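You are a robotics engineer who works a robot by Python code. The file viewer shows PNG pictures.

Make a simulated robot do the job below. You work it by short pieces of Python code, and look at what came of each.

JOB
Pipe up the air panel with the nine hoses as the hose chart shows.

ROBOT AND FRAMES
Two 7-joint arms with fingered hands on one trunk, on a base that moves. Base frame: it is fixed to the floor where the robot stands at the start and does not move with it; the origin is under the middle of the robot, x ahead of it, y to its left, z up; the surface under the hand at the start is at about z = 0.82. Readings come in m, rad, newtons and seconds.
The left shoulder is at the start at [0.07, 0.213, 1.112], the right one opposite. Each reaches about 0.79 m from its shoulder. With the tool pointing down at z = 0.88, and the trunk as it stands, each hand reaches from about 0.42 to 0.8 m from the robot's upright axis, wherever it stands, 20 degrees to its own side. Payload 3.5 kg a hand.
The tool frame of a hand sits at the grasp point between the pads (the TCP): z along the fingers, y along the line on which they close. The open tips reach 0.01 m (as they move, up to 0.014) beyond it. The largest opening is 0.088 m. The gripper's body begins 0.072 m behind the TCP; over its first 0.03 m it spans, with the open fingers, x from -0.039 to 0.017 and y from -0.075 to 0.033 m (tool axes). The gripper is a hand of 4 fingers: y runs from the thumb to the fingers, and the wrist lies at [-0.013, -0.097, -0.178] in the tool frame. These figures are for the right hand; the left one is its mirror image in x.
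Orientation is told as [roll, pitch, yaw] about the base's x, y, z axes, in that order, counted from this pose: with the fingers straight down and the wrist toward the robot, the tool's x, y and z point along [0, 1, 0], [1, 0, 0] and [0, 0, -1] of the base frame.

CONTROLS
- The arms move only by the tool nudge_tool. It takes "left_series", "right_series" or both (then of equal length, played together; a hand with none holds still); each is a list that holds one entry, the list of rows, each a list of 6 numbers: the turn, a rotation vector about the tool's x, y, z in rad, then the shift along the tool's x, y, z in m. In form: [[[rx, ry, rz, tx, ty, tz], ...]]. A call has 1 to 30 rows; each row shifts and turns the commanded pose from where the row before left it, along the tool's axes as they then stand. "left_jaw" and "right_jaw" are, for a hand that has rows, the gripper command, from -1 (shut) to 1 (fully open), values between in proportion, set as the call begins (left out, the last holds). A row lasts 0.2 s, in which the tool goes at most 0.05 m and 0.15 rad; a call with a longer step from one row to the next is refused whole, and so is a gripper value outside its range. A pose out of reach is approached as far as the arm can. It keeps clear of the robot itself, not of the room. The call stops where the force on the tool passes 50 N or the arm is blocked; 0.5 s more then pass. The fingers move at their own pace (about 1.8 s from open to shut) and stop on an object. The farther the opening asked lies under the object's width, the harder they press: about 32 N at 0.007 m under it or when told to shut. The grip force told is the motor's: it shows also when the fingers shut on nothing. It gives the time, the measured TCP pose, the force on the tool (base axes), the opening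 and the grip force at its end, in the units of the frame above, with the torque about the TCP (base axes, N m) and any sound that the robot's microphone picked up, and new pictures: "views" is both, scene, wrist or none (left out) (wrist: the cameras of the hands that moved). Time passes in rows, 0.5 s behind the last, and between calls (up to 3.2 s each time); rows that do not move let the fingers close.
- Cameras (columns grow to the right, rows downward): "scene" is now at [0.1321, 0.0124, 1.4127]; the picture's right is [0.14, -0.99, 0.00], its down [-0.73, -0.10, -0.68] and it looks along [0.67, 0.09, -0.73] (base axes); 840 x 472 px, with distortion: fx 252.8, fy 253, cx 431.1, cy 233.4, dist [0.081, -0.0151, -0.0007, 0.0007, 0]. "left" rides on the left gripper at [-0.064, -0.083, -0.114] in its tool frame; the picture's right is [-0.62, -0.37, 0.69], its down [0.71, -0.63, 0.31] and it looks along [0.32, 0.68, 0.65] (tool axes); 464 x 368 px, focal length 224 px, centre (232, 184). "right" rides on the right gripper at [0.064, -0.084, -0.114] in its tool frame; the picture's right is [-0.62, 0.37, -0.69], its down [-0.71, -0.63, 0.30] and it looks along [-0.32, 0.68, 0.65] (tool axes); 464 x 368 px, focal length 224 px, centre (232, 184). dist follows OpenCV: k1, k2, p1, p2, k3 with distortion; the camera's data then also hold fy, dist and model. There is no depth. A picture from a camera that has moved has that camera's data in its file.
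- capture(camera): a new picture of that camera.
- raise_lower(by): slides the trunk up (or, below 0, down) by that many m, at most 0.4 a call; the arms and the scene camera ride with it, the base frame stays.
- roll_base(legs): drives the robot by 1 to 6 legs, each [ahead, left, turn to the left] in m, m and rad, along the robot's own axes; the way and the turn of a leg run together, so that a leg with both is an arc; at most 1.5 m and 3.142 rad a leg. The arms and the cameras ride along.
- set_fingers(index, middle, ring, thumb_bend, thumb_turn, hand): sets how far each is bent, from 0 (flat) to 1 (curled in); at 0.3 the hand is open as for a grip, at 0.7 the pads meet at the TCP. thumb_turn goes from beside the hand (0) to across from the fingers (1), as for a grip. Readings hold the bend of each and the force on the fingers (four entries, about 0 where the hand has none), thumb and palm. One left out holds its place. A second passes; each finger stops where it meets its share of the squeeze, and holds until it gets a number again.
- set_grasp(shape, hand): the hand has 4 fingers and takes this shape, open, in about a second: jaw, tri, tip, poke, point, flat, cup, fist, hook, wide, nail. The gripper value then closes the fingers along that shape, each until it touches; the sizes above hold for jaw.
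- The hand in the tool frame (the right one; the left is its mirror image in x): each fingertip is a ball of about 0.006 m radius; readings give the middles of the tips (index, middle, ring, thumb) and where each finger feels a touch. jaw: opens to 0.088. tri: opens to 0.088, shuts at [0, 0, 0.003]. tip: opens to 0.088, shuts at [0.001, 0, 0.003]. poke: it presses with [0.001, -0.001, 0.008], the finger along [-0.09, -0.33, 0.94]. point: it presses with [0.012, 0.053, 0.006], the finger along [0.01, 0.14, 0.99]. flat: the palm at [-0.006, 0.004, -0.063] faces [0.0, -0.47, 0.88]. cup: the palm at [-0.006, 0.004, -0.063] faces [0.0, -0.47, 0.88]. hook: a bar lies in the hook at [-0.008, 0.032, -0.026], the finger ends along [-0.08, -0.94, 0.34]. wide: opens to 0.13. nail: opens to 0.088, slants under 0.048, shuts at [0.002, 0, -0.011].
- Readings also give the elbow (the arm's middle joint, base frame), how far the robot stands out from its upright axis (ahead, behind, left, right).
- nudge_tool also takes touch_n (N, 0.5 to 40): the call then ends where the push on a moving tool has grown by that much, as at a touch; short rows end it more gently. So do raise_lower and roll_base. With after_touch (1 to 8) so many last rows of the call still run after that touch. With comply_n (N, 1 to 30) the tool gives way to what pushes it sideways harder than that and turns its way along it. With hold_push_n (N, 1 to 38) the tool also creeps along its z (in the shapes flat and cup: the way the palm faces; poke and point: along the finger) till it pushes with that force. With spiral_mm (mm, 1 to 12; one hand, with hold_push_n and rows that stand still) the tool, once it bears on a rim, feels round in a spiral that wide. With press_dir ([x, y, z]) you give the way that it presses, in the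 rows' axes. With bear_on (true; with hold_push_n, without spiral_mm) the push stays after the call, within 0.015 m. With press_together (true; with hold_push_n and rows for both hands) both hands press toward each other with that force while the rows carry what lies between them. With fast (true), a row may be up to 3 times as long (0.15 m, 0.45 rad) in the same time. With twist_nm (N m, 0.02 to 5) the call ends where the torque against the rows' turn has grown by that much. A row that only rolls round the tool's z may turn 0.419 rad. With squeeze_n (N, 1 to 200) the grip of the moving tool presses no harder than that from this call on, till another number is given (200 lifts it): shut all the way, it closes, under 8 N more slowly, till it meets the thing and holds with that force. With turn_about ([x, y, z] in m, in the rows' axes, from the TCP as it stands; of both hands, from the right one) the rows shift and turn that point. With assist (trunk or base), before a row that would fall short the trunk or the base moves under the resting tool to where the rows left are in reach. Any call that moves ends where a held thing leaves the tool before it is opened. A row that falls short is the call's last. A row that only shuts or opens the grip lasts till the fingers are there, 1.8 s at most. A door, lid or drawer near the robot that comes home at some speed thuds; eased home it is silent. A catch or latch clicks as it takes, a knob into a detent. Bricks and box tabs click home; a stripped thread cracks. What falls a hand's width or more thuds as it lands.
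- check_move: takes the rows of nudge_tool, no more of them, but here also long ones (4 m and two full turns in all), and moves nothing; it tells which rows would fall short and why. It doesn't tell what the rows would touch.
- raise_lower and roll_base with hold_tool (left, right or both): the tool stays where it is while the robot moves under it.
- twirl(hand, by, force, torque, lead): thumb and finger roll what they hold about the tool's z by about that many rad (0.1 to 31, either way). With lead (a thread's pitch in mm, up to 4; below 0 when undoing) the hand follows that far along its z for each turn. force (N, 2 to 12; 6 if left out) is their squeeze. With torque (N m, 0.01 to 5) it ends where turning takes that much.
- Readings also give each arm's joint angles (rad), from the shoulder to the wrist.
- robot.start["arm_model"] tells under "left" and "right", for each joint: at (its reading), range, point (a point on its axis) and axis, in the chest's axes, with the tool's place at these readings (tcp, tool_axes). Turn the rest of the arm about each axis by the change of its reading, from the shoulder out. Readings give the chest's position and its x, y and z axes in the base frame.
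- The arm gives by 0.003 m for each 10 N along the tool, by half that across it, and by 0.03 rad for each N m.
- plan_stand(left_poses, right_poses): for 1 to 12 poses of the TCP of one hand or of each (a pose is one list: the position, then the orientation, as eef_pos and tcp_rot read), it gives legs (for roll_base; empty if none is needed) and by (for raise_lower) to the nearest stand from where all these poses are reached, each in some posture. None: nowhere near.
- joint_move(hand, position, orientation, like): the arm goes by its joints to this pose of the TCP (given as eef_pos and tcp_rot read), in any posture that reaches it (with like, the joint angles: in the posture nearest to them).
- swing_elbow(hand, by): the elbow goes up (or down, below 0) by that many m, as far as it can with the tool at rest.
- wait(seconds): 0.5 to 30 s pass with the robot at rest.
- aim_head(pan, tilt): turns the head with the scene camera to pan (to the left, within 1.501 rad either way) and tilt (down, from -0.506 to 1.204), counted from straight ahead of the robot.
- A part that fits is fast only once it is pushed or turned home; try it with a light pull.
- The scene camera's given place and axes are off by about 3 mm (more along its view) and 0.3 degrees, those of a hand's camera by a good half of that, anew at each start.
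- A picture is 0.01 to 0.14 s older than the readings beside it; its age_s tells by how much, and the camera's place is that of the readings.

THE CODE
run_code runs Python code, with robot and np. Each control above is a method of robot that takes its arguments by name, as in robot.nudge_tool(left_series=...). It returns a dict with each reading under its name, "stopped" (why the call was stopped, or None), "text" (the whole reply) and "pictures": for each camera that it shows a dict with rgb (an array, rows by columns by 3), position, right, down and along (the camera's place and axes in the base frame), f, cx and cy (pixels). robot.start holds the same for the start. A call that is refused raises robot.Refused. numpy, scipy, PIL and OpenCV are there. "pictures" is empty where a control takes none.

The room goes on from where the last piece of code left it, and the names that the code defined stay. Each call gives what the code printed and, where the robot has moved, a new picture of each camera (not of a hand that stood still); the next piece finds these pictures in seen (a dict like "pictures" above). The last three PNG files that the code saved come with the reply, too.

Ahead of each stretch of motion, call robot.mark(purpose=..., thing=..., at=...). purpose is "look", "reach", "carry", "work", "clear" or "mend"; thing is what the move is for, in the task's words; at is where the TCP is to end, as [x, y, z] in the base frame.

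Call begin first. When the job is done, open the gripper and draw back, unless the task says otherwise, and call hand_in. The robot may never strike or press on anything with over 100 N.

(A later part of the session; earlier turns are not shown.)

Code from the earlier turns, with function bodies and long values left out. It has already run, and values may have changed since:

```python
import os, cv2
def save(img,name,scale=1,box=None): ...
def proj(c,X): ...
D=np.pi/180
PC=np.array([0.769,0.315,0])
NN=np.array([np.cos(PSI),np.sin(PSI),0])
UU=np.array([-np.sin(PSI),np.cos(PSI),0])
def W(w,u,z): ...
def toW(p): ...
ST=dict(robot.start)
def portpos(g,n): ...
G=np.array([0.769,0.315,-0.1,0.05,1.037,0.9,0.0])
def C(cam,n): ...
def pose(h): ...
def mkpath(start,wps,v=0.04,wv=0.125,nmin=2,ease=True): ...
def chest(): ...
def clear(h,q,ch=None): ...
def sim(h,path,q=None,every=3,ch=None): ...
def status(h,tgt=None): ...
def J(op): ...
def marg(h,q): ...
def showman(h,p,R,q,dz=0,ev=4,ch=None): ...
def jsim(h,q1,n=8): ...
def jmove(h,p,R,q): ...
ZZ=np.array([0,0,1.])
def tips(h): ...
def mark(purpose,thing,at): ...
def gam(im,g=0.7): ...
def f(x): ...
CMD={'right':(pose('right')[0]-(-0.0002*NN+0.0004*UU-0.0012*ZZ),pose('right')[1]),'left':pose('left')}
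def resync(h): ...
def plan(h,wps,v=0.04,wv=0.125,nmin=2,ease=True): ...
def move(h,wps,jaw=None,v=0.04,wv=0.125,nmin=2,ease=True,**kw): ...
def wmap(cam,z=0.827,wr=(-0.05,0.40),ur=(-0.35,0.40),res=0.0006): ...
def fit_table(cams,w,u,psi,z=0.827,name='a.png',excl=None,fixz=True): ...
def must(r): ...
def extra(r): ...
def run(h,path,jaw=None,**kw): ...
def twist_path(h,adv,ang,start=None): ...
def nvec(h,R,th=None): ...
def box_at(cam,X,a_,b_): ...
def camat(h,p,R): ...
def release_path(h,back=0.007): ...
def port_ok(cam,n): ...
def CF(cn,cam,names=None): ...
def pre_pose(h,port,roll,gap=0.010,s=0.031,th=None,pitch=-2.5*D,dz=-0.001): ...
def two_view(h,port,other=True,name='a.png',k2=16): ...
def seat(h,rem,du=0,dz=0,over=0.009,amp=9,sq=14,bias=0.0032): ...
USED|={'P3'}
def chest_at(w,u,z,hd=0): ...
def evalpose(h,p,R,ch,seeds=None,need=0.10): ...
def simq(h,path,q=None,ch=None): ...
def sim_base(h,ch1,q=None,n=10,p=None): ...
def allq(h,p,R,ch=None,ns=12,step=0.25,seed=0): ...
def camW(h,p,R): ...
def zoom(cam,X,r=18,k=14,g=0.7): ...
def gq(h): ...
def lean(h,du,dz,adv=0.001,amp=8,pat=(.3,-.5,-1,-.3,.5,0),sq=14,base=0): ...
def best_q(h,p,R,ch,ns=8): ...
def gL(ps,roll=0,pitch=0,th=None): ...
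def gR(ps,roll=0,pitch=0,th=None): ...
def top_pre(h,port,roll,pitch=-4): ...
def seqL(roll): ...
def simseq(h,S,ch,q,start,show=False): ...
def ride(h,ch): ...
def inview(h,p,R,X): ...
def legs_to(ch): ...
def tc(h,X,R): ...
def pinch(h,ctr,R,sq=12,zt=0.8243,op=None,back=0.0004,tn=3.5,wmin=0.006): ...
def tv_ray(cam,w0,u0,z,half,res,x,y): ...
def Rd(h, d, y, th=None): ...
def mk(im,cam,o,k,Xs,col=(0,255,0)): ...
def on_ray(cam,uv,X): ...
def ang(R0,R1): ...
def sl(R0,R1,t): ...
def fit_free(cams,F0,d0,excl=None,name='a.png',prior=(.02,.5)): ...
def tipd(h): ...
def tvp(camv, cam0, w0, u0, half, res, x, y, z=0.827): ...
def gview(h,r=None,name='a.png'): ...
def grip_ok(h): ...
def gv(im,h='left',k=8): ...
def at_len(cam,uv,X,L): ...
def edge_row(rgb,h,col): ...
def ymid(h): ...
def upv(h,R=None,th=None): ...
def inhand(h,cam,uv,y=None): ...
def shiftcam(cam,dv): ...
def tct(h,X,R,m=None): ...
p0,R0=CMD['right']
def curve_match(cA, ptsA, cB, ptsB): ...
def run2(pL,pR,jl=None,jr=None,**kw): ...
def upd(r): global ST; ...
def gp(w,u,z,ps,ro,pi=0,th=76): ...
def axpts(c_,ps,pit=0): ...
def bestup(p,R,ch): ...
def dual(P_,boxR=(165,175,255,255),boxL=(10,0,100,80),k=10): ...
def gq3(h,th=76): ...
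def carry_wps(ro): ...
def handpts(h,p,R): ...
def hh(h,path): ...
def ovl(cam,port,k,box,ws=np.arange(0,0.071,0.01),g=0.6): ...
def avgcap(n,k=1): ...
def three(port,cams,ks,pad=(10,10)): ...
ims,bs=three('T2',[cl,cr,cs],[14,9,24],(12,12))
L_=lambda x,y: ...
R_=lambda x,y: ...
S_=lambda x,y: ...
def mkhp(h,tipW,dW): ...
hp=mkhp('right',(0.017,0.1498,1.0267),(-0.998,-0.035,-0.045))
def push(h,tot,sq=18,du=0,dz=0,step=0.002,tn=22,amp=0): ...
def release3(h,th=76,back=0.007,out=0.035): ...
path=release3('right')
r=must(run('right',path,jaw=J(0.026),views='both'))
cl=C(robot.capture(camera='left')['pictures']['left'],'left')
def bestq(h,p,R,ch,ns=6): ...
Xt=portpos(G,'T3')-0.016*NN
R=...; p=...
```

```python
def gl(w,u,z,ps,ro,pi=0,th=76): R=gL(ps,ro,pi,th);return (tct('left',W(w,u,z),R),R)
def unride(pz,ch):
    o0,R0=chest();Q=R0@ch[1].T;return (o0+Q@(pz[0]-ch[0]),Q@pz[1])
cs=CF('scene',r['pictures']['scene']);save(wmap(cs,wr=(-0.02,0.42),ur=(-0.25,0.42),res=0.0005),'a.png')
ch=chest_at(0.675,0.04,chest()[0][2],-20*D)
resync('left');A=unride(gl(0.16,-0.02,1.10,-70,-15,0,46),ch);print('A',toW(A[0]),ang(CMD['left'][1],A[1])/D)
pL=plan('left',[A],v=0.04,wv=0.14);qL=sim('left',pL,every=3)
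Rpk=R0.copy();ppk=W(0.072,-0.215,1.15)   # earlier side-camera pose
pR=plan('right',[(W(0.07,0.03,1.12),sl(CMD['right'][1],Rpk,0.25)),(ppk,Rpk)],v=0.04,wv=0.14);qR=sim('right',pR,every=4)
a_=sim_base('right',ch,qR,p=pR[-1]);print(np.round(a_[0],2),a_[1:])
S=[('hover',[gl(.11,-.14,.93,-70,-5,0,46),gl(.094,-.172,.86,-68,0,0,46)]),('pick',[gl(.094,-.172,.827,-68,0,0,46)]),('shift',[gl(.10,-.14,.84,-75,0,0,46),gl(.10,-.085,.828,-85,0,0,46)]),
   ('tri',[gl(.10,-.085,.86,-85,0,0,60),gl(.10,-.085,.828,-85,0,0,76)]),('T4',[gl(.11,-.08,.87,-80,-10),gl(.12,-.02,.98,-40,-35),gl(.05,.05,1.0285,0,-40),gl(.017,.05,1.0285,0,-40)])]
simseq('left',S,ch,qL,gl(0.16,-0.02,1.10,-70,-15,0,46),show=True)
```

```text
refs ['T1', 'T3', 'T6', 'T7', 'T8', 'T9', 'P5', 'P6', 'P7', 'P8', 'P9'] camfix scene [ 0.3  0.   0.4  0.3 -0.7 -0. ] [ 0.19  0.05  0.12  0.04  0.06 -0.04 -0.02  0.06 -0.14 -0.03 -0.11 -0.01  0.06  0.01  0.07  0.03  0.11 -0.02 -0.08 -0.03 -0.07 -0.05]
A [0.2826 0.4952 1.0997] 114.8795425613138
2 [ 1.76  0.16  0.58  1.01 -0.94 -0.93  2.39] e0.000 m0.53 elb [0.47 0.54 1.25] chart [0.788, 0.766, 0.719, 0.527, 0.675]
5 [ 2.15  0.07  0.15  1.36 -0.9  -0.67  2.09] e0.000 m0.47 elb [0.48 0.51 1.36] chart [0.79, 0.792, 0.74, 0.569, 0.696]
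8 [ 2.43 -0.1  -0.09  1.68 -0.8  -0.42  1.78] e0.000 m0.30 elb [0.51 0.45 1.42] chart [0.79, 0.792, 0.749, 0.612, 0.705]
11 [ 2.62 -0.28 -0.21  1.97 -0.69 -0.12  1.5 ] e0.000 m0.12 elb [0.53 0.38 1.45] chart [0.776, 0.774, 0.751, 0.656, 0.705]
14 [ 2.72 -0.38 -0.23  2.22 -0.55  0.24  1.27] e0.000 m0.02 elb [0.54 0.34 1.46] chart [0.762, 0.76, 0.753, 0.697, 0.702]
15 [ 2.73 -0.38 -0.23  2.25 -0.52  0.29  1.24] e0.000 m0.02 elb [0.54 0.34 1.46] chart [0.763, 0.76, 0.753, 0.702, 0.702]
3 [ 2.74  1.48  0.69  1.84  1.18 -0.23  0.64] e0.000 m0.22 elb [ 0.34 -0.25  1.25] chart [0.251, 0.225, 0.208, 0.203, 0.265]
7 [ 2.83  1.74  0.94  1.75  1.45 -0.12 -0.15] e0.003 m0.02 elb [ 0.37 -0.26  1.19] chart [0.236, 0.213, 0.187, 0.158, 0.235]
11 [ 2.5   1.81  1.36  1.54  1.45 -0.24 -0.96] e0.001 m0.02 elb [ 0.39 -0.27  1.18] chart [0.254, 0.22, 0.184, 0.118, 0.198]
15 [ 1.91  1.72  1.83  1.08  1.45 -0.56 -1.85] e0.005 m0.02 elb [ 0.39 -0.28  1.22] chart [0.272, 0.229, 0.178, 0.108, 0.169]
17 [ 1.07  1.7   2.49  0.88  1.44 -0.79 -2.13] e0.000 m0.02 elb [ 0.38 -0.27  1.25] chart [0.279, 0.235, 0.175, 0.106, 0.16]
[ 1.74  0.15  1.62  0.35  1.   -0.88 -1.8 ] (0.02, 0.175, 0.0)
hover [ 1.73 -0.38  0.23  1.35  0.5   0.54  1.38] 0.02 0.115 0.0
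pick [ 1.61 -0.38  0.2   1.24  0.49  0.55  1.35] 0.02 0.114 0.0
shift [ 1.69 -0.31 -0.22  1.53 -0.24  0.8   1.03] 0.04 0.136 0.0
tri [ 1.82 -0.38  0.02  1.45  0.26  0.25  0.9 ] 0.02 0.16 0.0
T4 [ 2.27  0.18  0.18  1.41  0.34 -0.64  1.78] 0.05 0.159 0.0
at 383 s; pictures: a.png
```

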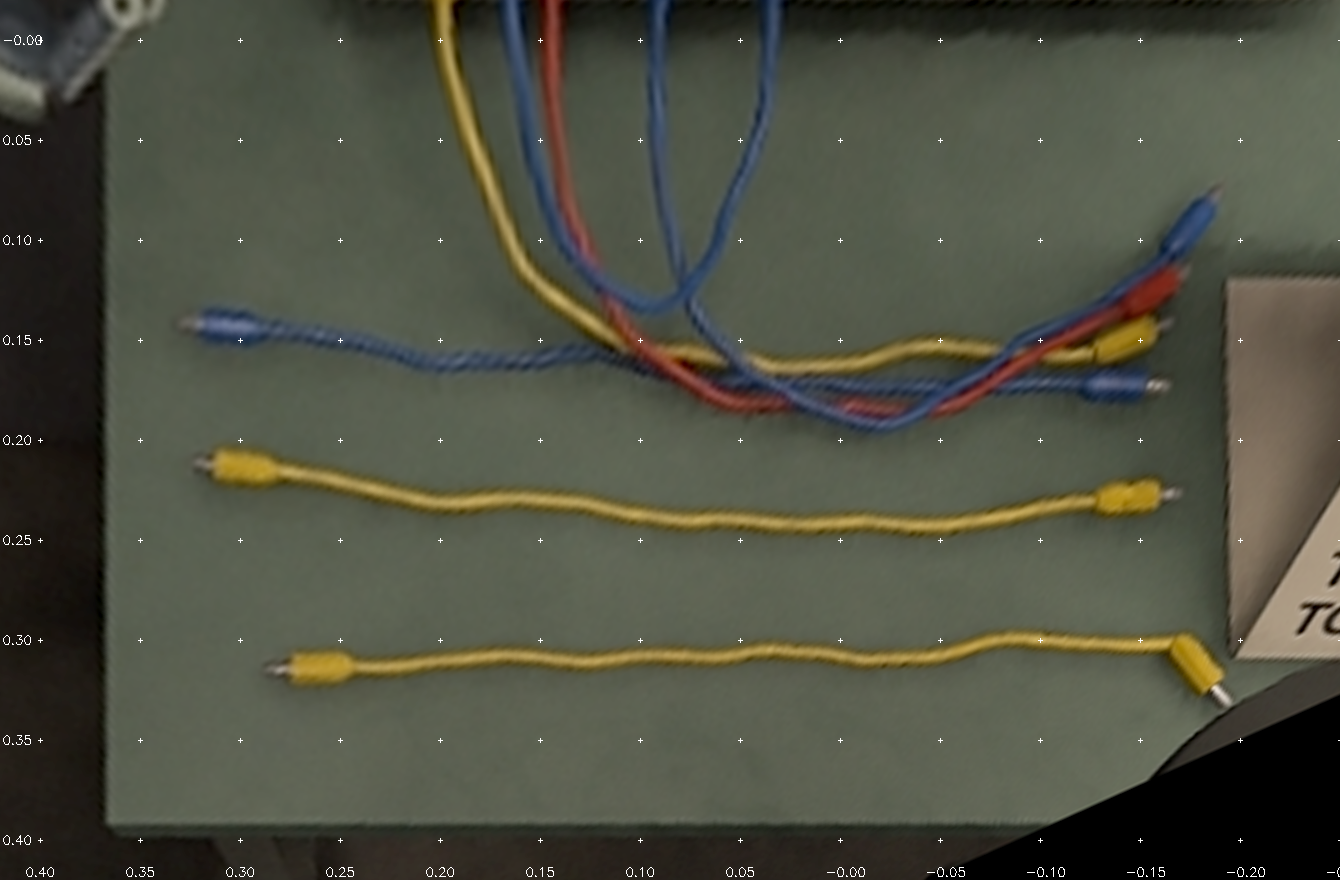

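```python
PK=gp(0.085,-0.17,1.135,0,80,0,55);print('cam',camW('right',*PK),proj(camat('right',*PK),np.array([portpos(G,n)-0.02*NN for n in ('T1','T3','T4')])))
S=[('hover',[gl(.11,-.14,.93,-70,-5,0,46),gl(.094,-.172,.86,-68,0,0,46)]),('pick',[gl(.094,-.172,.827,-68,0,0,46)]),('shift',[gl(.10,-.14,.84,-75,0,0,46),gl(.10,-.085,.828,-85,0,0,46)]),
   ('tri',[gl(.10,-.085,.86,-85,0,0,60),gl(.10,-.085,.828,-85,0,0,76)]),('T4',[gl(.11,-.08,.87,-80,-10),gl(.12,-.02,.98,-40,-35),gl(.05,.05,1.0285,0,-40),gl(.017,.05,1.0285,0,-40)])]
for st in [(0.675,0.04,-20),(0.675,0.0,-20),(0.675,0.02,-28)]:
    ch=chest_at(st[0],st[1],chest()[0][2],st[2]*D);print(st)
    P1=gp(0.10,-0.03,1.14,0,80,0,62)
    pR=plan('right',[P1],v=0.04,wv=0.14);qR,m,c,e=simq('right',pR);a_=sim_base('right',ch,qR,p=pR[-1]);print(' R',m,np.round(a_[0],2),a_[1:],end=' ');x=simq('right',mkpath(P1,[PK]),a_[0],ch);print(np.round(x[0],2),x[1:])
    a_=sim_base('left',ch);print(' L',np.round(a_[0],2),a_[1:])
    S2=[('over',[gl(.27,.2,1.08,-60,-65,0,46),gl(.2,0,1.03,-70,-20,0,46)])]+S
    simseq('left',S2,ch,a_[0],CMD['left'],show=True)
```

```text
cam [ 0.0996 -0.2855  1.24  ] [[165.2235 293.134 ]
 [170.5772 267.3699]
 [173.8909 251.4231]]
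(0.675, 0.04, -20)
 R 0.02 [ 1.95  0.2   1.24  1.34  0.56 -0.47  1.6 ] (0.19, 0.185, 0.0) [ 1.95  0.42  1.15  1.29  0.55 -0.56  1.46] (0.64, 0.176, 0.0)
 L [ 2.33  1.44 -0.15  1.3  -1.33 -1.15  2.58] (0.14, 0.576, 0.0)
over [ 2.53 -0.38 -0.3   2.37 -0.66  0.51  1.12] 0.02 0.348 0.003
hover [ 1.73 -0.38  0.23  1.35  0.5   0.54  1.38] 0.02 0.115 0.0
pick [ 1.61 -0.38  0.2   1.24  0.49  0.55  1.35] 0.02 0.114 0.0
shift [ 1.69 -0.31 -0.22  1.53 -0.24  0.8   1.03] 0.04 0.136 0.0
tri [ 1.82 -0.38  0.02  1.45  0.26  0.25  0.9 ] 0.02 0.16 0.0
T4 [ 2.27  0.18  0.18  1.41  0.34 -0.64  1.78] 0.05 0.159 0.0
(0.675, 0.0, -20)
 R 0.02 [ 1.95  0.11  1.26  1.32  0.55 -0.42  1.66] (0.2, 0.185, 0.0) [ 1.95  0.37  1.17  1.34  0.54 -0.48  1.54] (0.56, 0.176, 0.0)
 L [ 1.69  1.66  0.81  1.29 -0.78 -1.42  2.28] (0.26, 0.548, 0.0)
over [ 2.42 -0.38 -0.56  2.42 -0.95  0.51  0.9 ] 0.02 0.349 0.009
hover [ 1.78 -0.38  0.13  1.5   0.43  0.62  1.46] 0.02 0.115 0.0
pick [ 1.66 -0.38  0.1   1.39  0.43  0.63  1.44] 0.02 0.113 0.0
shift [ 1.66 -0.35 -0.41  1.59 -0.4   0.9   1.06] 0.03 0.136 0.0
tri [ 1.85 -0.38 -0.09  1.57  0.15  0.34  0.93] 0.02 0.159 0.0
T4 [ 2.32  0.18 -0.01  1.48  0.14 -0.63  1.83] 0.04 0.159 0.0
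(0.675, 0.02, -28)
 R 0.02 [ 1.93 -0.07  1.25  1.12  0.53 -0.56  1.59] (0.22, 0.185, 0.0) [ 1.92  0.15  1.16  1.1   0.51 -0.63  1.48] (0.37, 0.176, 0.0)
 L [ 1.76  1.72  0.55  1.17 -1.45 -1.35  2.81] (0.02, 0.533, 0.007)
over [-0.41  2.55  2.55  2.49 -0.07  0.62  0.72] 0.02 0.438 0.208
hover [ 0.72 -0.38  2.55  0.05  1.45 -1.99  1.42] 0.02 0.06 0.882
pick [ 0.76 -0.38  2.55  0.05  1.45 -1.99  1.64] 0.02 0.052 0.441
shift [ 0.61 -0.27  2.55  0.05  1.45 -1.99  0.84] 0.02 0.059 0.467
tri [ 0.28 -0.38  2.55  0.45  1.45 -1.99  0.15] 0.02 0.112 0.52
T4 [ 0.12 -0.38  2.55  1.75  1.45 -1.99  0.74] 0.02 0.172 0.616
at 383 s; pictures: none, as the robot has not moved
```

```python
ch=chest_at(0.68,0.02,chest()[0][2],-18*D)
Bp=gl(.094,-.172,.827,-68,0,0,46);bq=bestq('left',*Bp,ch);print(bq);showman('left',*Bp,bq[0],ev=3,ch=ch)
Tp=gl(.10,-.085,.828,-85,0,0,76);qq=simq('left',mkpath(Bp,[Tp]),bq[0],ch)[0];print('tri');showman('left',*Tp,qq,ev=3,ch=ch)
Af=gl(0.10,-0.09,1.09,-62,-15,0,46);qq=simq('left',mkpath(Bp,[Af]),bq[0],ch)[0];print('A',np.round(qq,2));showman('left',*Af,qq,ev=3,ch=ch)
print('PK',bestq('right',*PK,ch))
P1=gp(0.085,0.11,1.16,0,75,0,66);x=simq('right',plan('right',[P1]));print(np.round(x[0],2),x[1:]);Pr=ride('right',ch)
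o0,Rc0=chest();Q=ch[1]@Rc0.T;Pr=(ch[0]+Q@(P1[0]-o0),Q@P1[1]);print(toW(Pr[0]));y=simq('right',mkpath(Pr,[PK]),x[0],ch);print(np.round(y[0],2),y[1:])
```

```text
(array([ 0.98,  0.29,  1.54,  1.29,  0.02,  0.95, -0.54]), 0.7)
   [ 1.62 -0.38  0.18  1.26  0.44  0.56  1.33] m0.02 elb [0.33 0.01 1.21] [0.294, 0.128, 0.114, 0.103, 0.047]
   [ 1.59 -0.24  0.38  1.25  0.47  0.64  1.1 ] m0.16 elb [0.3  0.04 1.2 ] [0.301, 0.13, 0.114, 0.103, 0.047]
   [ 1.54 -0.1   0.58  1.25  0.46  0.72  0.85] m0.30 elb [0.29 0.07 1.19] [0.314, 0.135, 0.114, 0.103, 0.047]
   [1.46 0.03 0.77 1.26 0.43 0.79 0.6 ] m0.43 elb [0.28 0.1  1.17] [0.331, 0.144, 0.114, 0.103, 0.047]
   [1.37 0.13 0.96 1.27 0.37 0.85 0.34] m0.53 elb [0.27 0.13 1.15] [0.35, 0.154, 0.114, 0.103, 0.047]
   [1.26 0.21 1.14 1.28 0.29 0.9  0.08] m0.61 elb [0.28 0.15 1.12] [0.368, 0.165, 0.114, 0.103, 0.047]
   [ 1.14  0.26  1.32  1.28  0.18  0.94 -0.19] m0.67 elb [0.28 0.17 1.09] [0.382, 0.174, 0.114, 0.103, 0.047]
   [ 1.02  0.29  1.49  1.29  0.06  0.95 -0.45] m0.69 elb [0.3  0.18 1.07] [0.393, 0.181, 0.114, 0.103, 0.047]
   [ 0.89  0.29  1.65  1.29 -0.06  0.95 -0.71] m0.69 elb [0.32 0.18 1.04] [0.399, 0.183, 0.114, 0.103, 0.047]
   [ 0.77  0.26  1.82  1.28 -0.18  0.94 -0.98] m0.67 elb [0.34 0.18 1.02] [0.4, 0.182, 0.114, 0.103, 0.047]
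   [ 0.65  0.21  2.    1.28 -0.29  0.9  -1.24] m0.57 elb [0.36 0.18 1.  ] [0.397, 0.178, 0.114, 0.103, 0.047]
   [ 0.54  0.13  2.18  1.27 -0.37  0.85 -1.51] m0.39 elb [0.39 0.16 0.98] [0.389, 0.17, 0.114, 0.103, 0.047]
   [ 0.45  0.03  2.37  1.26 -0.43  0.79 -1.76] m0.20 elb [0.41 0.14 0.96] [0.378, 0.162, 0.114, 0.103, 0.047]
   [ 0.38 -0.09  2.55  1.25 -0.46  0.72 -2.  ] m0.02 elb [0.44 0.12 0.96] [0.367, 0.154, 0.114, 0.103, 0.047]
tri
   [ 1.82 -0.38  0.    1.45  0.22  0.26  0.87] m0.02 elb [0.32 0.01 1.26] [0.323, 0.168, 0.159, 0.155, 0.083]
   [ 1.81 -0.22  0.22  1.44  0.36  0.3   0.68] m0.18 elb [0.3  0.05 1.26] [0.334, 0.169, 0.16, 0.155, 0.083]
   [ 1.76 -0.06  0.43  1.43  0.49  0.36  0.49] m0.34 elb [0.28 0.08 1.25] [0.348, 0.17, 0.16, 0.155, 0.083]
   [1.68 0.08 0.64 1.41 0.61 0.44 0.3 ] m0.48 elb [0.27 0.11 1.23] [0.363, 0.173, 0.16, 0.155, 0.083]
   [1.58 0.2  0.87 1.4  0.7  0.54 0.11] m0.60 elb [0.26 0.15 1.21] [0.378, 0.177, 0.16, 0.155, 0.083]
   [ 1.46  0.3   1.1   1.38  0.77  0.64 -0.08] m0.69 elb [0.26 0.17 1.18] [0.393, 0.183, 0.16, 0.155, 0.083]
   [ 1.32  0.36  1.34  1.38  0.81  0.75 -0.27] m0.65 elb [0.26 0.19 1.15] [0.407, 0.192, 0.16, 0.155, 0.083]
   [ 1.18  0.4   1.58  1.37  0.83  0.86 -0.46] m0.64 elb [0.27 0.2  1.11] [0.418, 0.201, 0.16, 0.155, 0.083]
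   [ 1.03  0.41  1.81  1.38  0.8   0.96 -0.67] m0.67 elb [0.29 0.21 1.08] [0.426, 0.212, 0.16, 0.155, 0.083]
   [ 0.89  0.4   2.01  1.39  0.73  1.05 -0.9 ] m0.55 elb [0.31 0.22 1.05] [0.43, 0.221, 0.16, 0.155, 0.083]
   [ 0.76  0.37  2.18  1.41  0.61  1.13 -1.15] m0.38 elb [0.33 0.22 1.03] [0.431, 0.228, 0.16, 0.155, 0.083]
   [ 0.66  0.33  2.31  1.44  0.44  1.18 -1.41] m0.25 elb [0.35 0.21 1.01] [0.43, 0.23, 0.16, 0.155, 0.083]
   [ 0.57  0.28  2.41  1.45  0.25  1.21 -1.68] m0.16 elb [0.37 0.21 0.99] [0.425, 0.227, 0.16, 0.155, 0.083]
   [ 0.5   0.21  2.47  1.46  0.04  1.23 -1.95] m0.09 elb [0.38 0.19 0.98] [0.417, 0.22, 0.16, 0.155, 0.083]
   [ 0.46  0.14  2.53  1.46 -0.18  1.22 -2.22] m0.03 elb [0.4  0.18 0.97] [0.405, 0.209, 0.16, 0.155, 0.083]
A [1.6  0.54 1.83 1.76 1.45 0.61 0.7 ]
   [ 2.58 -0.38 -0.03  1.9  -0.19  0.14  1.53] m0.02 elb [0.42 0.04 1.44] [0.505, 0.313, 0.254, 0.122, 0.191]
   [ 2.57 -0.2   0.15  1.9   0.03  0.13  1.42] m0.21 elb [0.4  0.09 1.45] [0.52, 0.313, 0.254, 0.122, 0.191]
   [ 2.52 -0.01  0.33  1.9   0.25  0.14  1.3 ] m0.39 elb [0.37 0.13 1.45] [0.529, 0.314, 0.254, 0.122, 0.191]
   [2.45 0.15 0.52 1.89 0.46 0.17 1.19] m0.52 elb [0.34 0.17 1.43] [0.532, 0.314, 0.254, 0.122, 0.191]
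   [2.34 0.3  0.72 1.88 0.67 0.22 1.08] m0.62 elb [0.32 0.2  1.41] [0.531, 0.315, 0.254, 0.122, 0.191]
   [2.21 0.42 0.94 1.86 0.86 0.29 0.98] m0.61 elb [0.3  0.22 1.37] [0.526, 0.316, 0.254, 0.122, 0.191]
   [2.06 0.5  1.17 1.83 1.03 0.36 0.89] m0.44 elb [0.28 0.24 1.34] [0.517, 0.316, 0.254, 0.122, 0.191]
   [1.89 0.55 1.42 1.81 1.19 0.44 0.81] m0.27 elb [0.27 0.24 1.3 ] [0.504, 0.317, 0.254, 0.122, 0.191]
   [1.71 0.55 1.66 1.78 1.35 0.54 0.74] m0.12 elb [0.26 0.24 1.26] [0.487, 0.318, 0.254, 0.122, 0.191]
PK (array([ 1.95,  0.44,  1.18,  1.33,  0.58, -0.5 ,  1.48]), 0.85)
[ 2.66  1.36  0.86  2.02  1.1  -0.25  1.61] (0.31, 0.217, 0.0)
[ 0.3046 -0.4304  1.1622]
[ 2.02  0.42  1.02  1.35  0.41 -0.54  1.59] (0.36, 0.176, 0.0)
at 383 s; pictures: none, as the robot has not moved
```

```python
qA=np.array([2.21,0.42,0.94,1.86,0.86,0.29,0.98]);A=unride(Af,ch);jsim('left',qA,5)
HOV=gl(.094,-.165,.868,-68,0,0,46)
x=simq('left',mkpath(Af,[gl(.098,-.145,.95,-68,-5,0,46),HOV,Bp]),qA,ch);print(np.round(x[0],2),x[1:])
mark('reach','blue hose for SEAT CHECK, its free plug',Bp[0])
r=must(move('right',[P1],v=0.04))
r=must(jmove('left',*A,qA));resync('left')
r=upd(robot.roll_base(legs=legs_to(ch)));resync('left');resync('right');status('left');status('right');print(toW(chest()[0]),ST['robot x, y, heading'])
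```

```text
[0.1012 0.2985 1.1041] cam [0.09 0.45 1.11] elb [0.46 0.53 1.21] [0.781, 0.713, 0.68, 0.499, 0.654]
[0.0866 0.3172 1.097 ] cam [0.1  0.46 1.14] elb [0.47 0.54 1.25] [0.79, 0.711, 0.675, 0.519, 0.666]
[0.0995 0.3567 1.0795] cam [0.14 0.47 1.18] elb [0.49 0.56 1.3 ] [0.79, 0.712, 0.676, 0.557, 0.674]
[0.1369 0.4184 1.0711] cam [0.18 0.47 1.21] elb [0.52 0.56 1.34] [0.79, 0.717, 0.686, 0.616, 0.676]
[0.1909 0.4941 1.0892] cam [0.24 0.46 1.23] elb [0.55 0.57 1.37] [0.79, 0.724, 0.706, 0.69, 0.675]
[ 1.51 -0.05  0.65  1.26  0.46  0.74  0.76] (0.35, 0.114, 0.0)
right W[0.0866 0.1064 1.1611] F[0.9, 0.4, 0.4] w0.0271 grip0.1 stop=None err [ 0.3 -1.4  1.1] 0.003 
   q [ 2.67  1.37  0.85  2.02  1.11 -0.25  1.61] elb [ 0.33 -0.23  1.28] chart [0.266, 0.26, 0.274, 0.272, 0.286] chestz 1.2209
left W[0.191  0.4929 1.0892] F[-0.1, 0.4, 0.0] w0.0303 grip0.0 stop=None err [ 1.  -0.2 -0.2] 0.003 
   q [2.23 0.4  0.92 1.86 0.84 0.28 1.  ] elb [0.55 0.57 1.38] chart [0.792, 0.723, 0.705, 0.687, 0.673] chestz 1.2211
left W[ 0.1016 -0.0903  1.0894] F[0.6, -0.3, -0.2] w0.0303 grip0.0 stop=None 
   q [2.23 0.4  0.92 1.86 0.84 0.28 1.  ] elb [0.3  0.22 1.38] chart [0.525, 0.314, 0.252, 0.118, 0.188] chestz 1.2202
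right W[ 0.3085 -0.4316  1.16  ] F[0.3, 0.5, -0.2] w0.0271 grip0.1 stop=None 
   q [ 2.67  1.37  0.85  2.02  1.1  -0.26  1.61] elb [ 0.72 -0.49  1.28] chart [0.526, 0.443, 0.372, 0.174, 0.295] chestz 1.2202
[0.6801 0.0223 1.2202] [0.0983, 0.4156, -0.435]
at 391 s; pictures: scene, right, left
```

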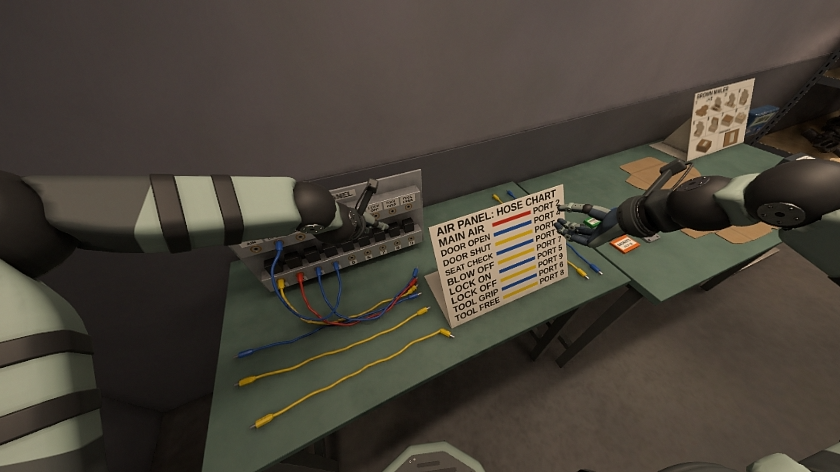

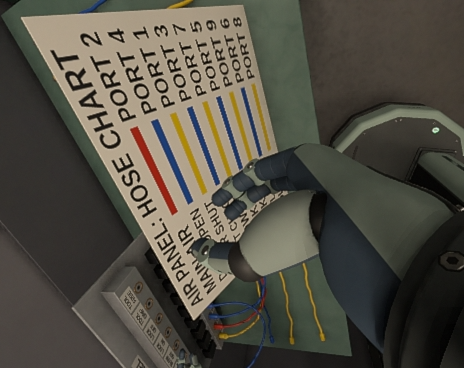

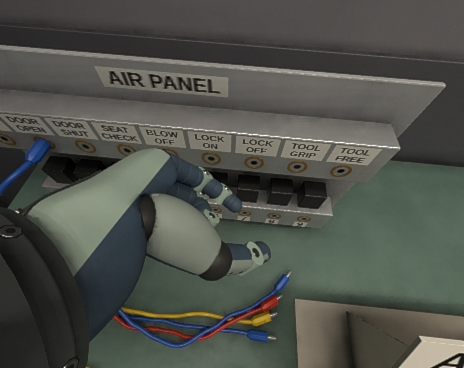

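```python
cl=C(seen['left'],'left');ctr,ps=fit_table([cl],0.092,-0.175,-40*D,name=None)
pL=plan('left',[gl(.097,-.14,.95,-66,-5,0,46),gl(.094,-.168,.862,-66,0,0,46)],v=0.035)
pR=plan('right',[gp(0.19,-0.31,1.17,-22,78,0,60),PK],v=0.035);pR=[CMD['right']]*1+pR
print(simq('left',pL),simq('right',pR),len(pL),len(pR))
r=must(run2(pL,pR,jl=J(0.028),views='wrist'))
cl=C(r['pictures']['left'],'left');ctr,ps=fit_table([cl],toW(ctr)[0],toW(ctr)[1],ps,name='b.png')
save(wmap(cl,wr=(0.04,0.22),ur=(-0.24,-0.04),res=0.0002),'a.png')
```

```text
plug centre W [ 0.094  -0.1736  0.8269] psi -39.1 roll 22 pitch 0.0 cost 36.5
(array([ 1.6201, -0.0351,  0.6899,  1.3659,  0.5933,  0.7474,  0.8806]), 0.37, 0.115, 0.0) (array([ 2.0197,  0.406 ,  1.0274,  1.3343,  0.4159, -0.5478,  1.5852]), 0.31, 0.176, 0.0) 9 13
left W[ 0.093  -0.1666  0.8637] F[0.4, -0.7, -0.1] w0.0277 grip0.1 stop=None err [-1.3 -0.7  0.1] 0.005 
   q [ 1.63 -0.04  0.68  1.38  0.6   0.74  0.9 ] elb [0.28 0.08 1.21] chart [0.329, 0.14, 0.114, 0.093, 0.032] chestz 1.2211
right W[ 0.0887 -0.1736  1.1354] F[0.8, 0.2, -0.9] w0.0271 grip0.1 stop=None err [ 2.  -1.7  0.7] 0.006 
   q [ 2.04  0.42  1.02  1.36  0.4  -0.54  1.59] elb [ 0.47 -0.38  1.33] chart [0.402, 0.238, 0.179, 0.085, 0.167] chestz 1.2211
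plug centre W [ 0.0947 -0.1751  0.8306] psi -42.0 roll 36 pitch -17.3 cost 148.9
at 395 s; pictures: scene, right, left, b.png, a.png
```

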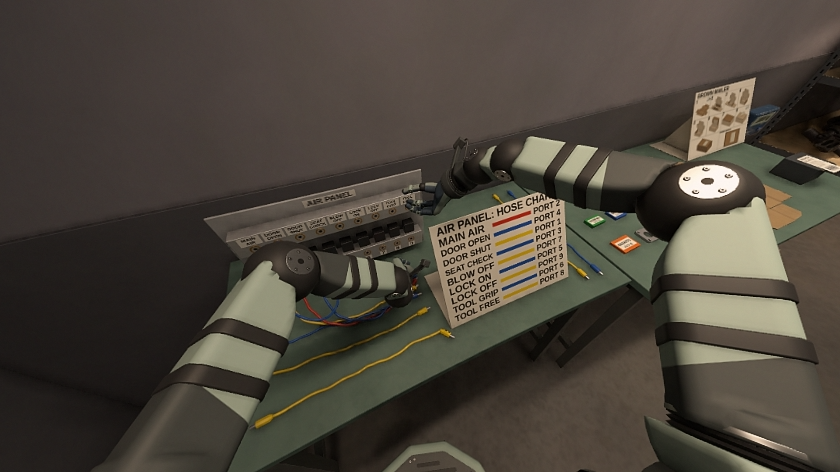

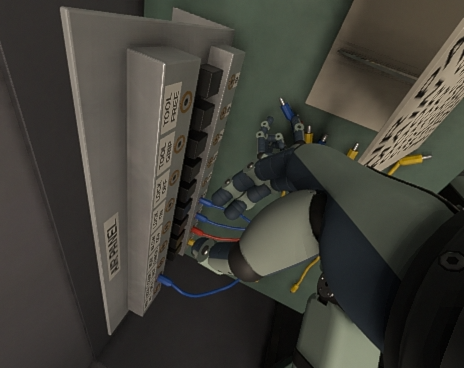

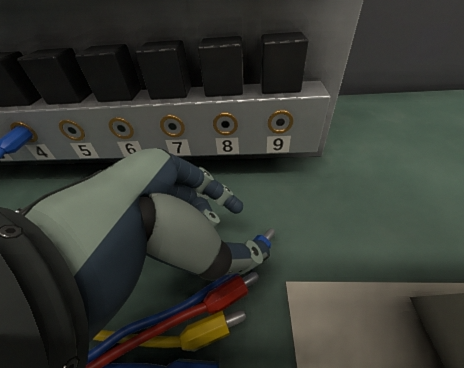

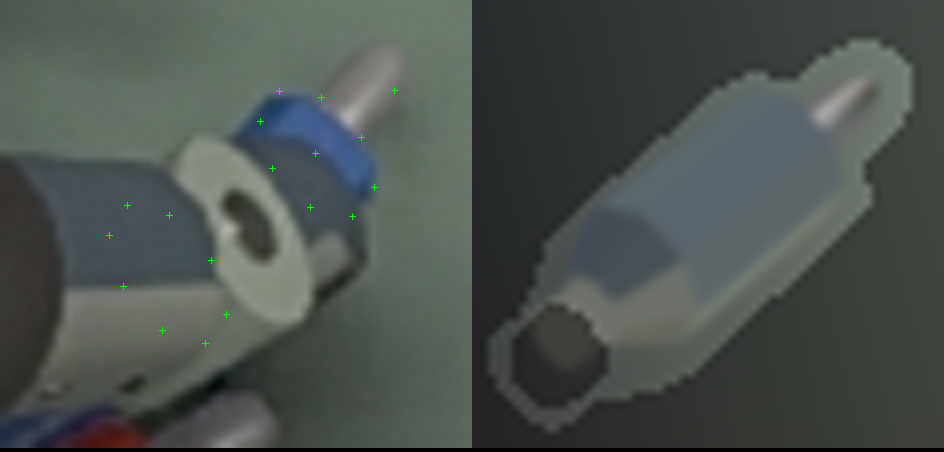

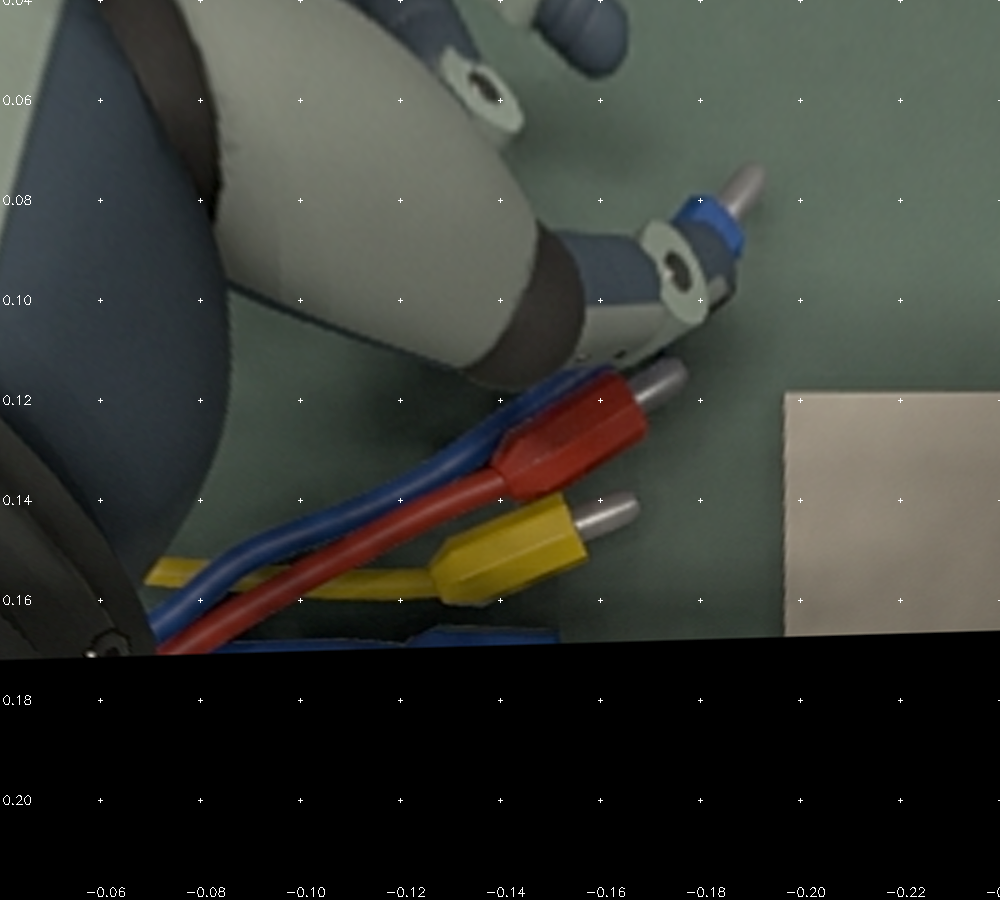

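```python
Rp=gL(-62,-3,0,46);cg=W(0.0935,-0.1748,0.827)
path=plan('left',[(tc('left',cg+0.016*ZZ,Rp),Rp)],v=0.012);print(simq('left',path),clear('left',simq('left',path)[0]))
r=must(run('left',path,jaw=J(0.022)))
r=pinch('left',cg,Rp,sq=7);grip_ok('left');print(toW(tips('left')))
cl=C(r['pictures']['left'],'left');save(wmap(cl,wr=(0.05,0.17),ur=(-0.23,-0.09),res=0.0002),'b.png')
```

```text
(array([ 1.551 , -0.0682,  0.7204,  1.2615,  0.6381,  0.7063,  0.9326]), 0.33, 0.1, 0.0) [np.float64(0.316), np.float64(0.124), np.float64(0.1), np.float64(0.088), np.float64(0.039)]
left W[ 0.0941 -0.1735  0.8443] F[-0.5, 0.5, 1.4] w0.0222 grip0.0 stop=None err [ 0.3 -1.1 -0.5] 0.007 
   q [ 1.55 -0.08  0.73  1.26  0.66  0.72  0.94] elb [0.29 0.07 1.2 ] chart [0.315, 0.123, 0.098, 0.084, 0.035] chestz 1.2211
left W[ 0.0943 -0.1734  0.8305] F[-0.1, 0.3, 0.9] w0.0202 grip0.0 stop=stopped in row 5 (left hand): the force on the tool changed by as much as was asked; the commanded pose now lies on the row's line, as far along as the tool got err [ 0.6 -1.5  3.7] 0.008 
   q [ 1.52 -0.08  0.71  1.23  0.63  0.72  0.93] elb [0.29 0.07 1.18] chart [0.311, 0.121, 0.098, 0.087, 0.041] chestz 1.2211
   mid [ 0.094  -0.1758  0.8287] want [ 0.0935 -0.1748  0.8243]
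left W[ 0.0943 -0.1731  0.8304] F[0.3, -0.2, -0.3] w0.0111 grip2.1 stop=None 
   q [ 1.52 -0.08  0.71  1.23  0.63  0.72  0.93] elb [0.29 0.07 1.18] chart [0.311, 0.121, 0.098, 0.087, 0.041] chestz 1.2211
   tips [0.0004, 0.0119, 0.0027] [0.0006, -0.012, 0.0017] ff [2.7, 0.0, 0.0, 0.0, 2.7, 0.1] touch [[-0.0012, 0.008, 0.0039], None, None, [0.0002, -0.0067, 0.0022]] t 399.1
   gq (out,fwd mm) index (-0.2, 2.0) thumb (0.1, 0.6) span 14.9 width 0.0111
   gq (out,fwd mm) index (-0.2, 2.0) thumb (0.1, 0.6) span 14.9 width 0.0111
   tipd [-0.2 23.9  1. ] 23.9 ff [2.7, 0.0, 0.0, 0.0, 2.7, 0.1] w0 0.0120
[[ 0.0832 -0.1689  0.8276]
 [ 0.1128 -0.1422  0.8568]
 [ 0.1221 -0.1305  0.8522]
 [ 0.1045 -0.1795  0.8294]]
at 399 s; pictures: scene, left, a.png, b.png
```

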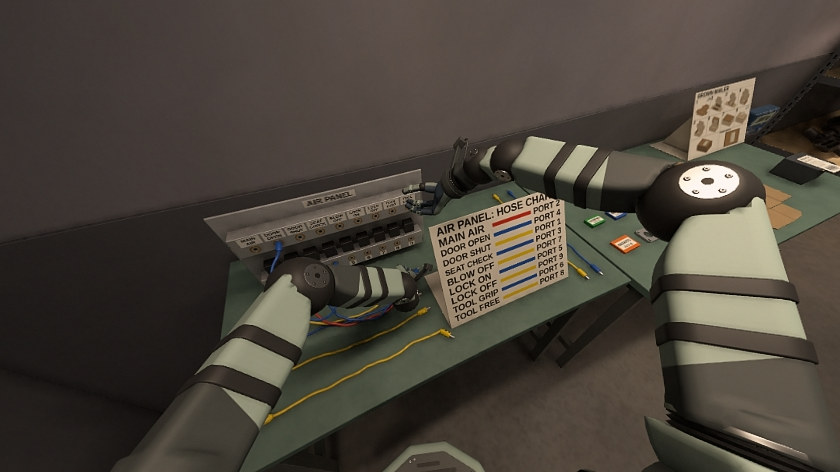

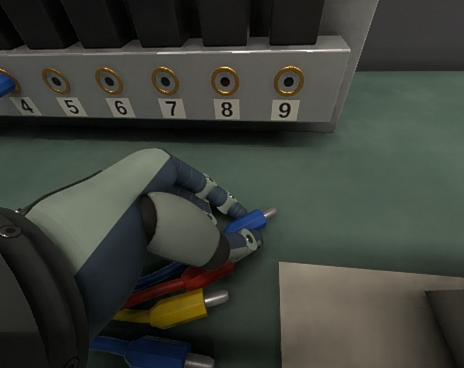

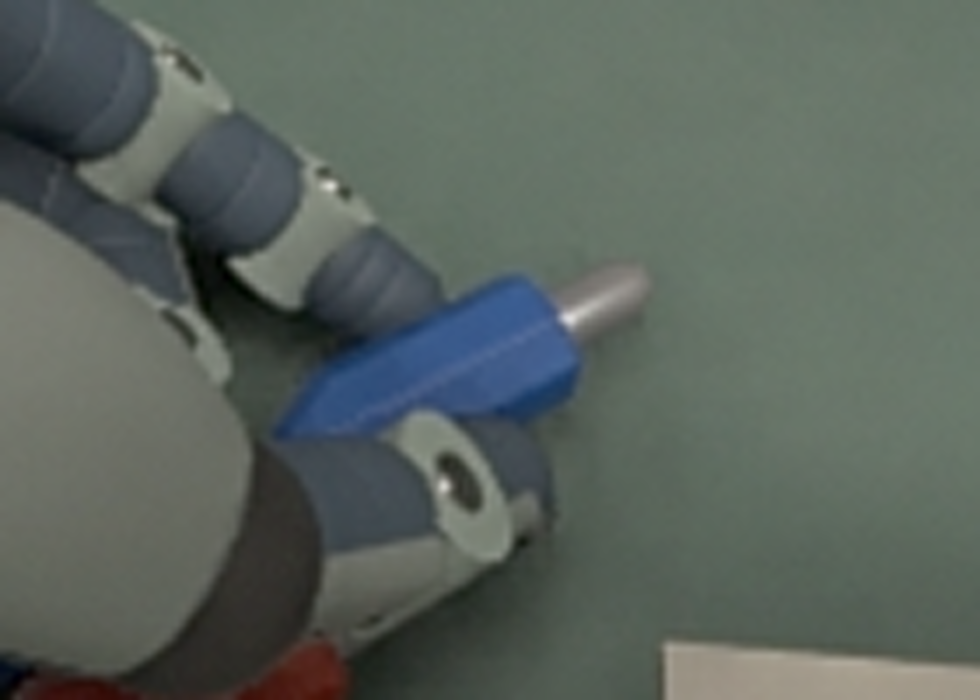

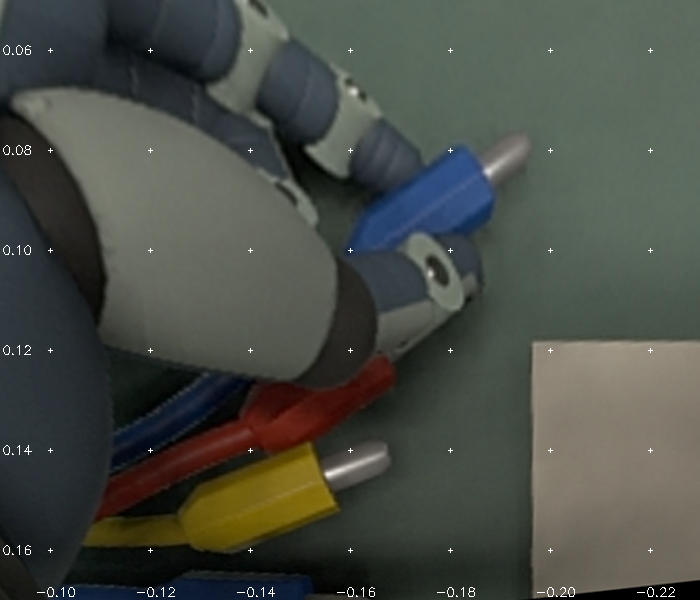

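```python
def tl(w,u,z,ps,ro=0,pi=0): R=gL(ps,ro,pi,46);return (tc('left',W(w,u,z),R),R)
wps=[tl(.10,-.162,.852,-66,-3),tl(.18,-.135,.868,-92,-2),tl(.262,-.105,.848,-108,0),tl(.267,-.103,.8285,-108,0)]
path=plan('left',wps,v=0.025,wv=0.11);q=sim('left',path,every=3)
mark('carry','blue hose for SEAT CHECK (out from behind the chart, to grip it with three fingers)',path[-1][0])
r=must(run('left',path,views='wrist'));gq('left')
cl=C(r['pictures']['left'],'left');save(wmap(cl,wr=(0.17,0.35),ur=(-0.2,0.0),res=0.0002),'b.png')
```

```text
2 [1.72 0.03 0.53 1.56 0.3  0.75 0.77] e0.000 m0.43 elb [0.27 0.1  1.24] chart [0.354, 0.184, 0.155, 0.116, 0.061]
5 [ 1.83 -0.    0.24  1.81 -0.28  0.79  0.39] e0.000 m0.40 elb [0.27 0.1  1.27] chart [0.37, 0.25, 0.212, 0.104, 0.117]
8 [ 1.75 -0.06  0.01  1.93 -0.83  0.84 -0.06] e0.000 m0.34 elb [0.27 0.09 1.25] chart [0.35, 0.302, 0.258, 0.096, 0.175]
10 [ 1.66 -0.06 -0.03  1.87 -0.91  0.84 -0.15] e0.000 m0.34 elb [0.27 0.09 1.22] chart [0.337, 0.308, 0.262, 0.101, 0.179]
left W[ 0.265  -0.1007  0.8307] F[0.6, 0.8, -0.9] w0.0110 grip3.3 stop=None err [-0.6  0.4  0.3] 0.005 
   q [ 1.66 -0.03  0.    1.88 -0.89  0.82 -0.18] elb [0.27 0.1  1.22] chart [0.344, 0.31, 0.263, 0.101, 0.181] chestz 1.2211
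   gq (out,fwd mm) index (0.4, 1.6) thumb (0.7, -0.3) span 13.7 width 0.011
at 402 s; pictures: scene, left, b.png
```

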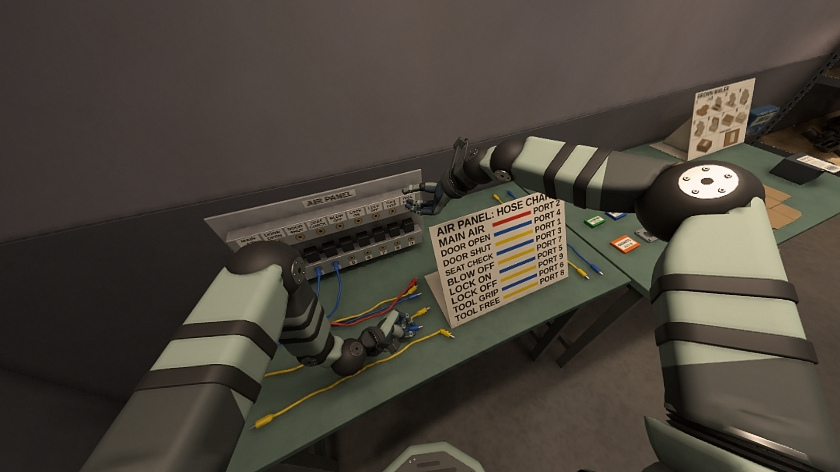

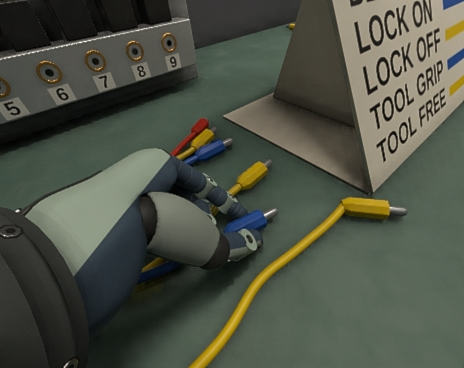

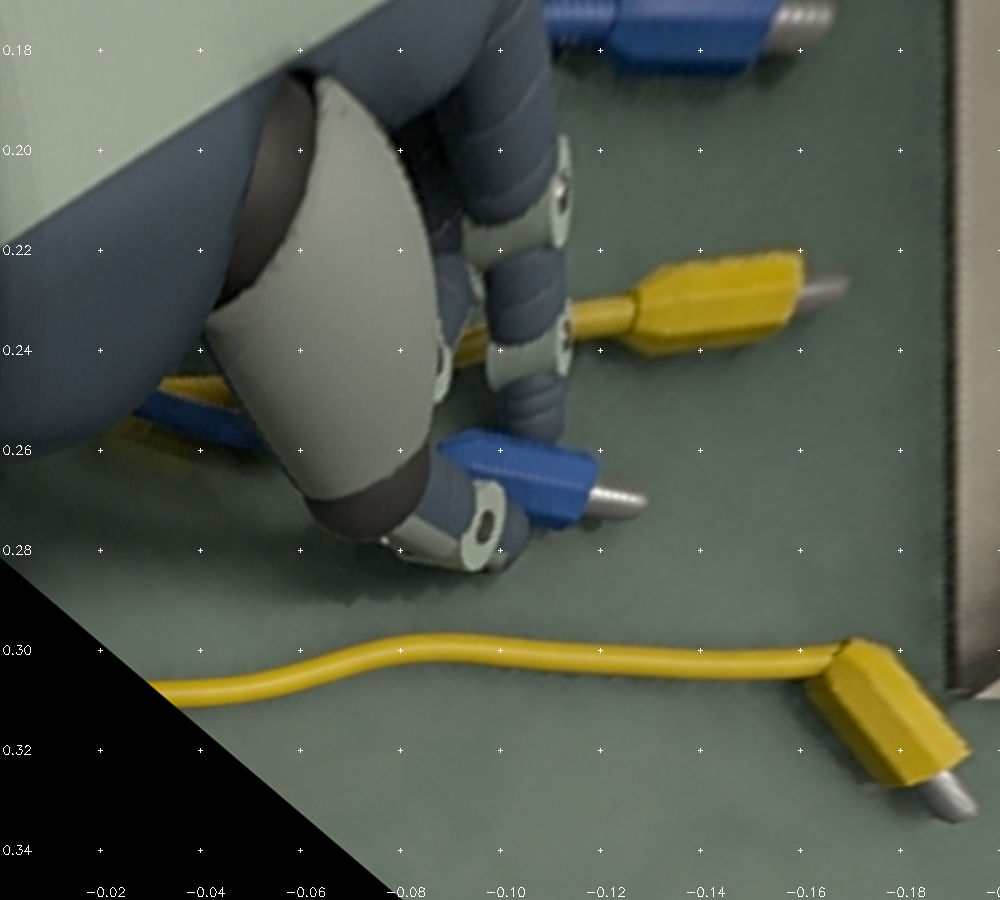

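```python
mark('reach','blue hose for SEAT CHECK, its free plug (three-finger grip)',gl(.266,-.098,.828,-100,0)[0])
p0_=CMD['left'];path=[p0_,p0_]+mkpath(p0_,[tl(.267,-.101,.838,-107),gl(.266,-.098,.850,-100,0,0,76)],v=0.012,wv=0.13)
r=must(run('left',path,jaw=J(0.024)))
r=upd(robot.set_grasp(shape='tri',hand='left'));print(ST['left_fingertips'])
cl=C(robot.capture(camera='left')['pictures']['left'],'left');ctr,ps=fit_table([cl],0.266,-0.104,-100*D,name='a.png')
save(wmap(cl,wr=(0.2,0.33),ur=(-0.17,-0.02),res=0.0002),'b.png')
```

```text
left W[ 0.2636 -0.0954  0.8523] F[0.1, -0.3, 0.8] w0.0237 grip0.0 stop=None err [-1.6  1.8 -0.1] 0.005 
   q [ 1.92 -0.19  0.55  2.01  0.65  0.72  0.71] elb [0.31 0.05 1.29] chart [0.355, 0.241, 0.222, 0.103, 0.146] chestz 1.2215
[[-0.007, 0.0472, 0.0029], [0.0076, 0.0442, 0.0028], [0.0213, -0.0058, -0.0468], [0.0, -0.0487, 0.0016]]
plug centre W [ 0.2624 -0.1025  0.823 ] psi -96.5 roll 27 pitch -11.2 cost 20.8
at 406 s; pictures: scene, left, a.png, b.png
```

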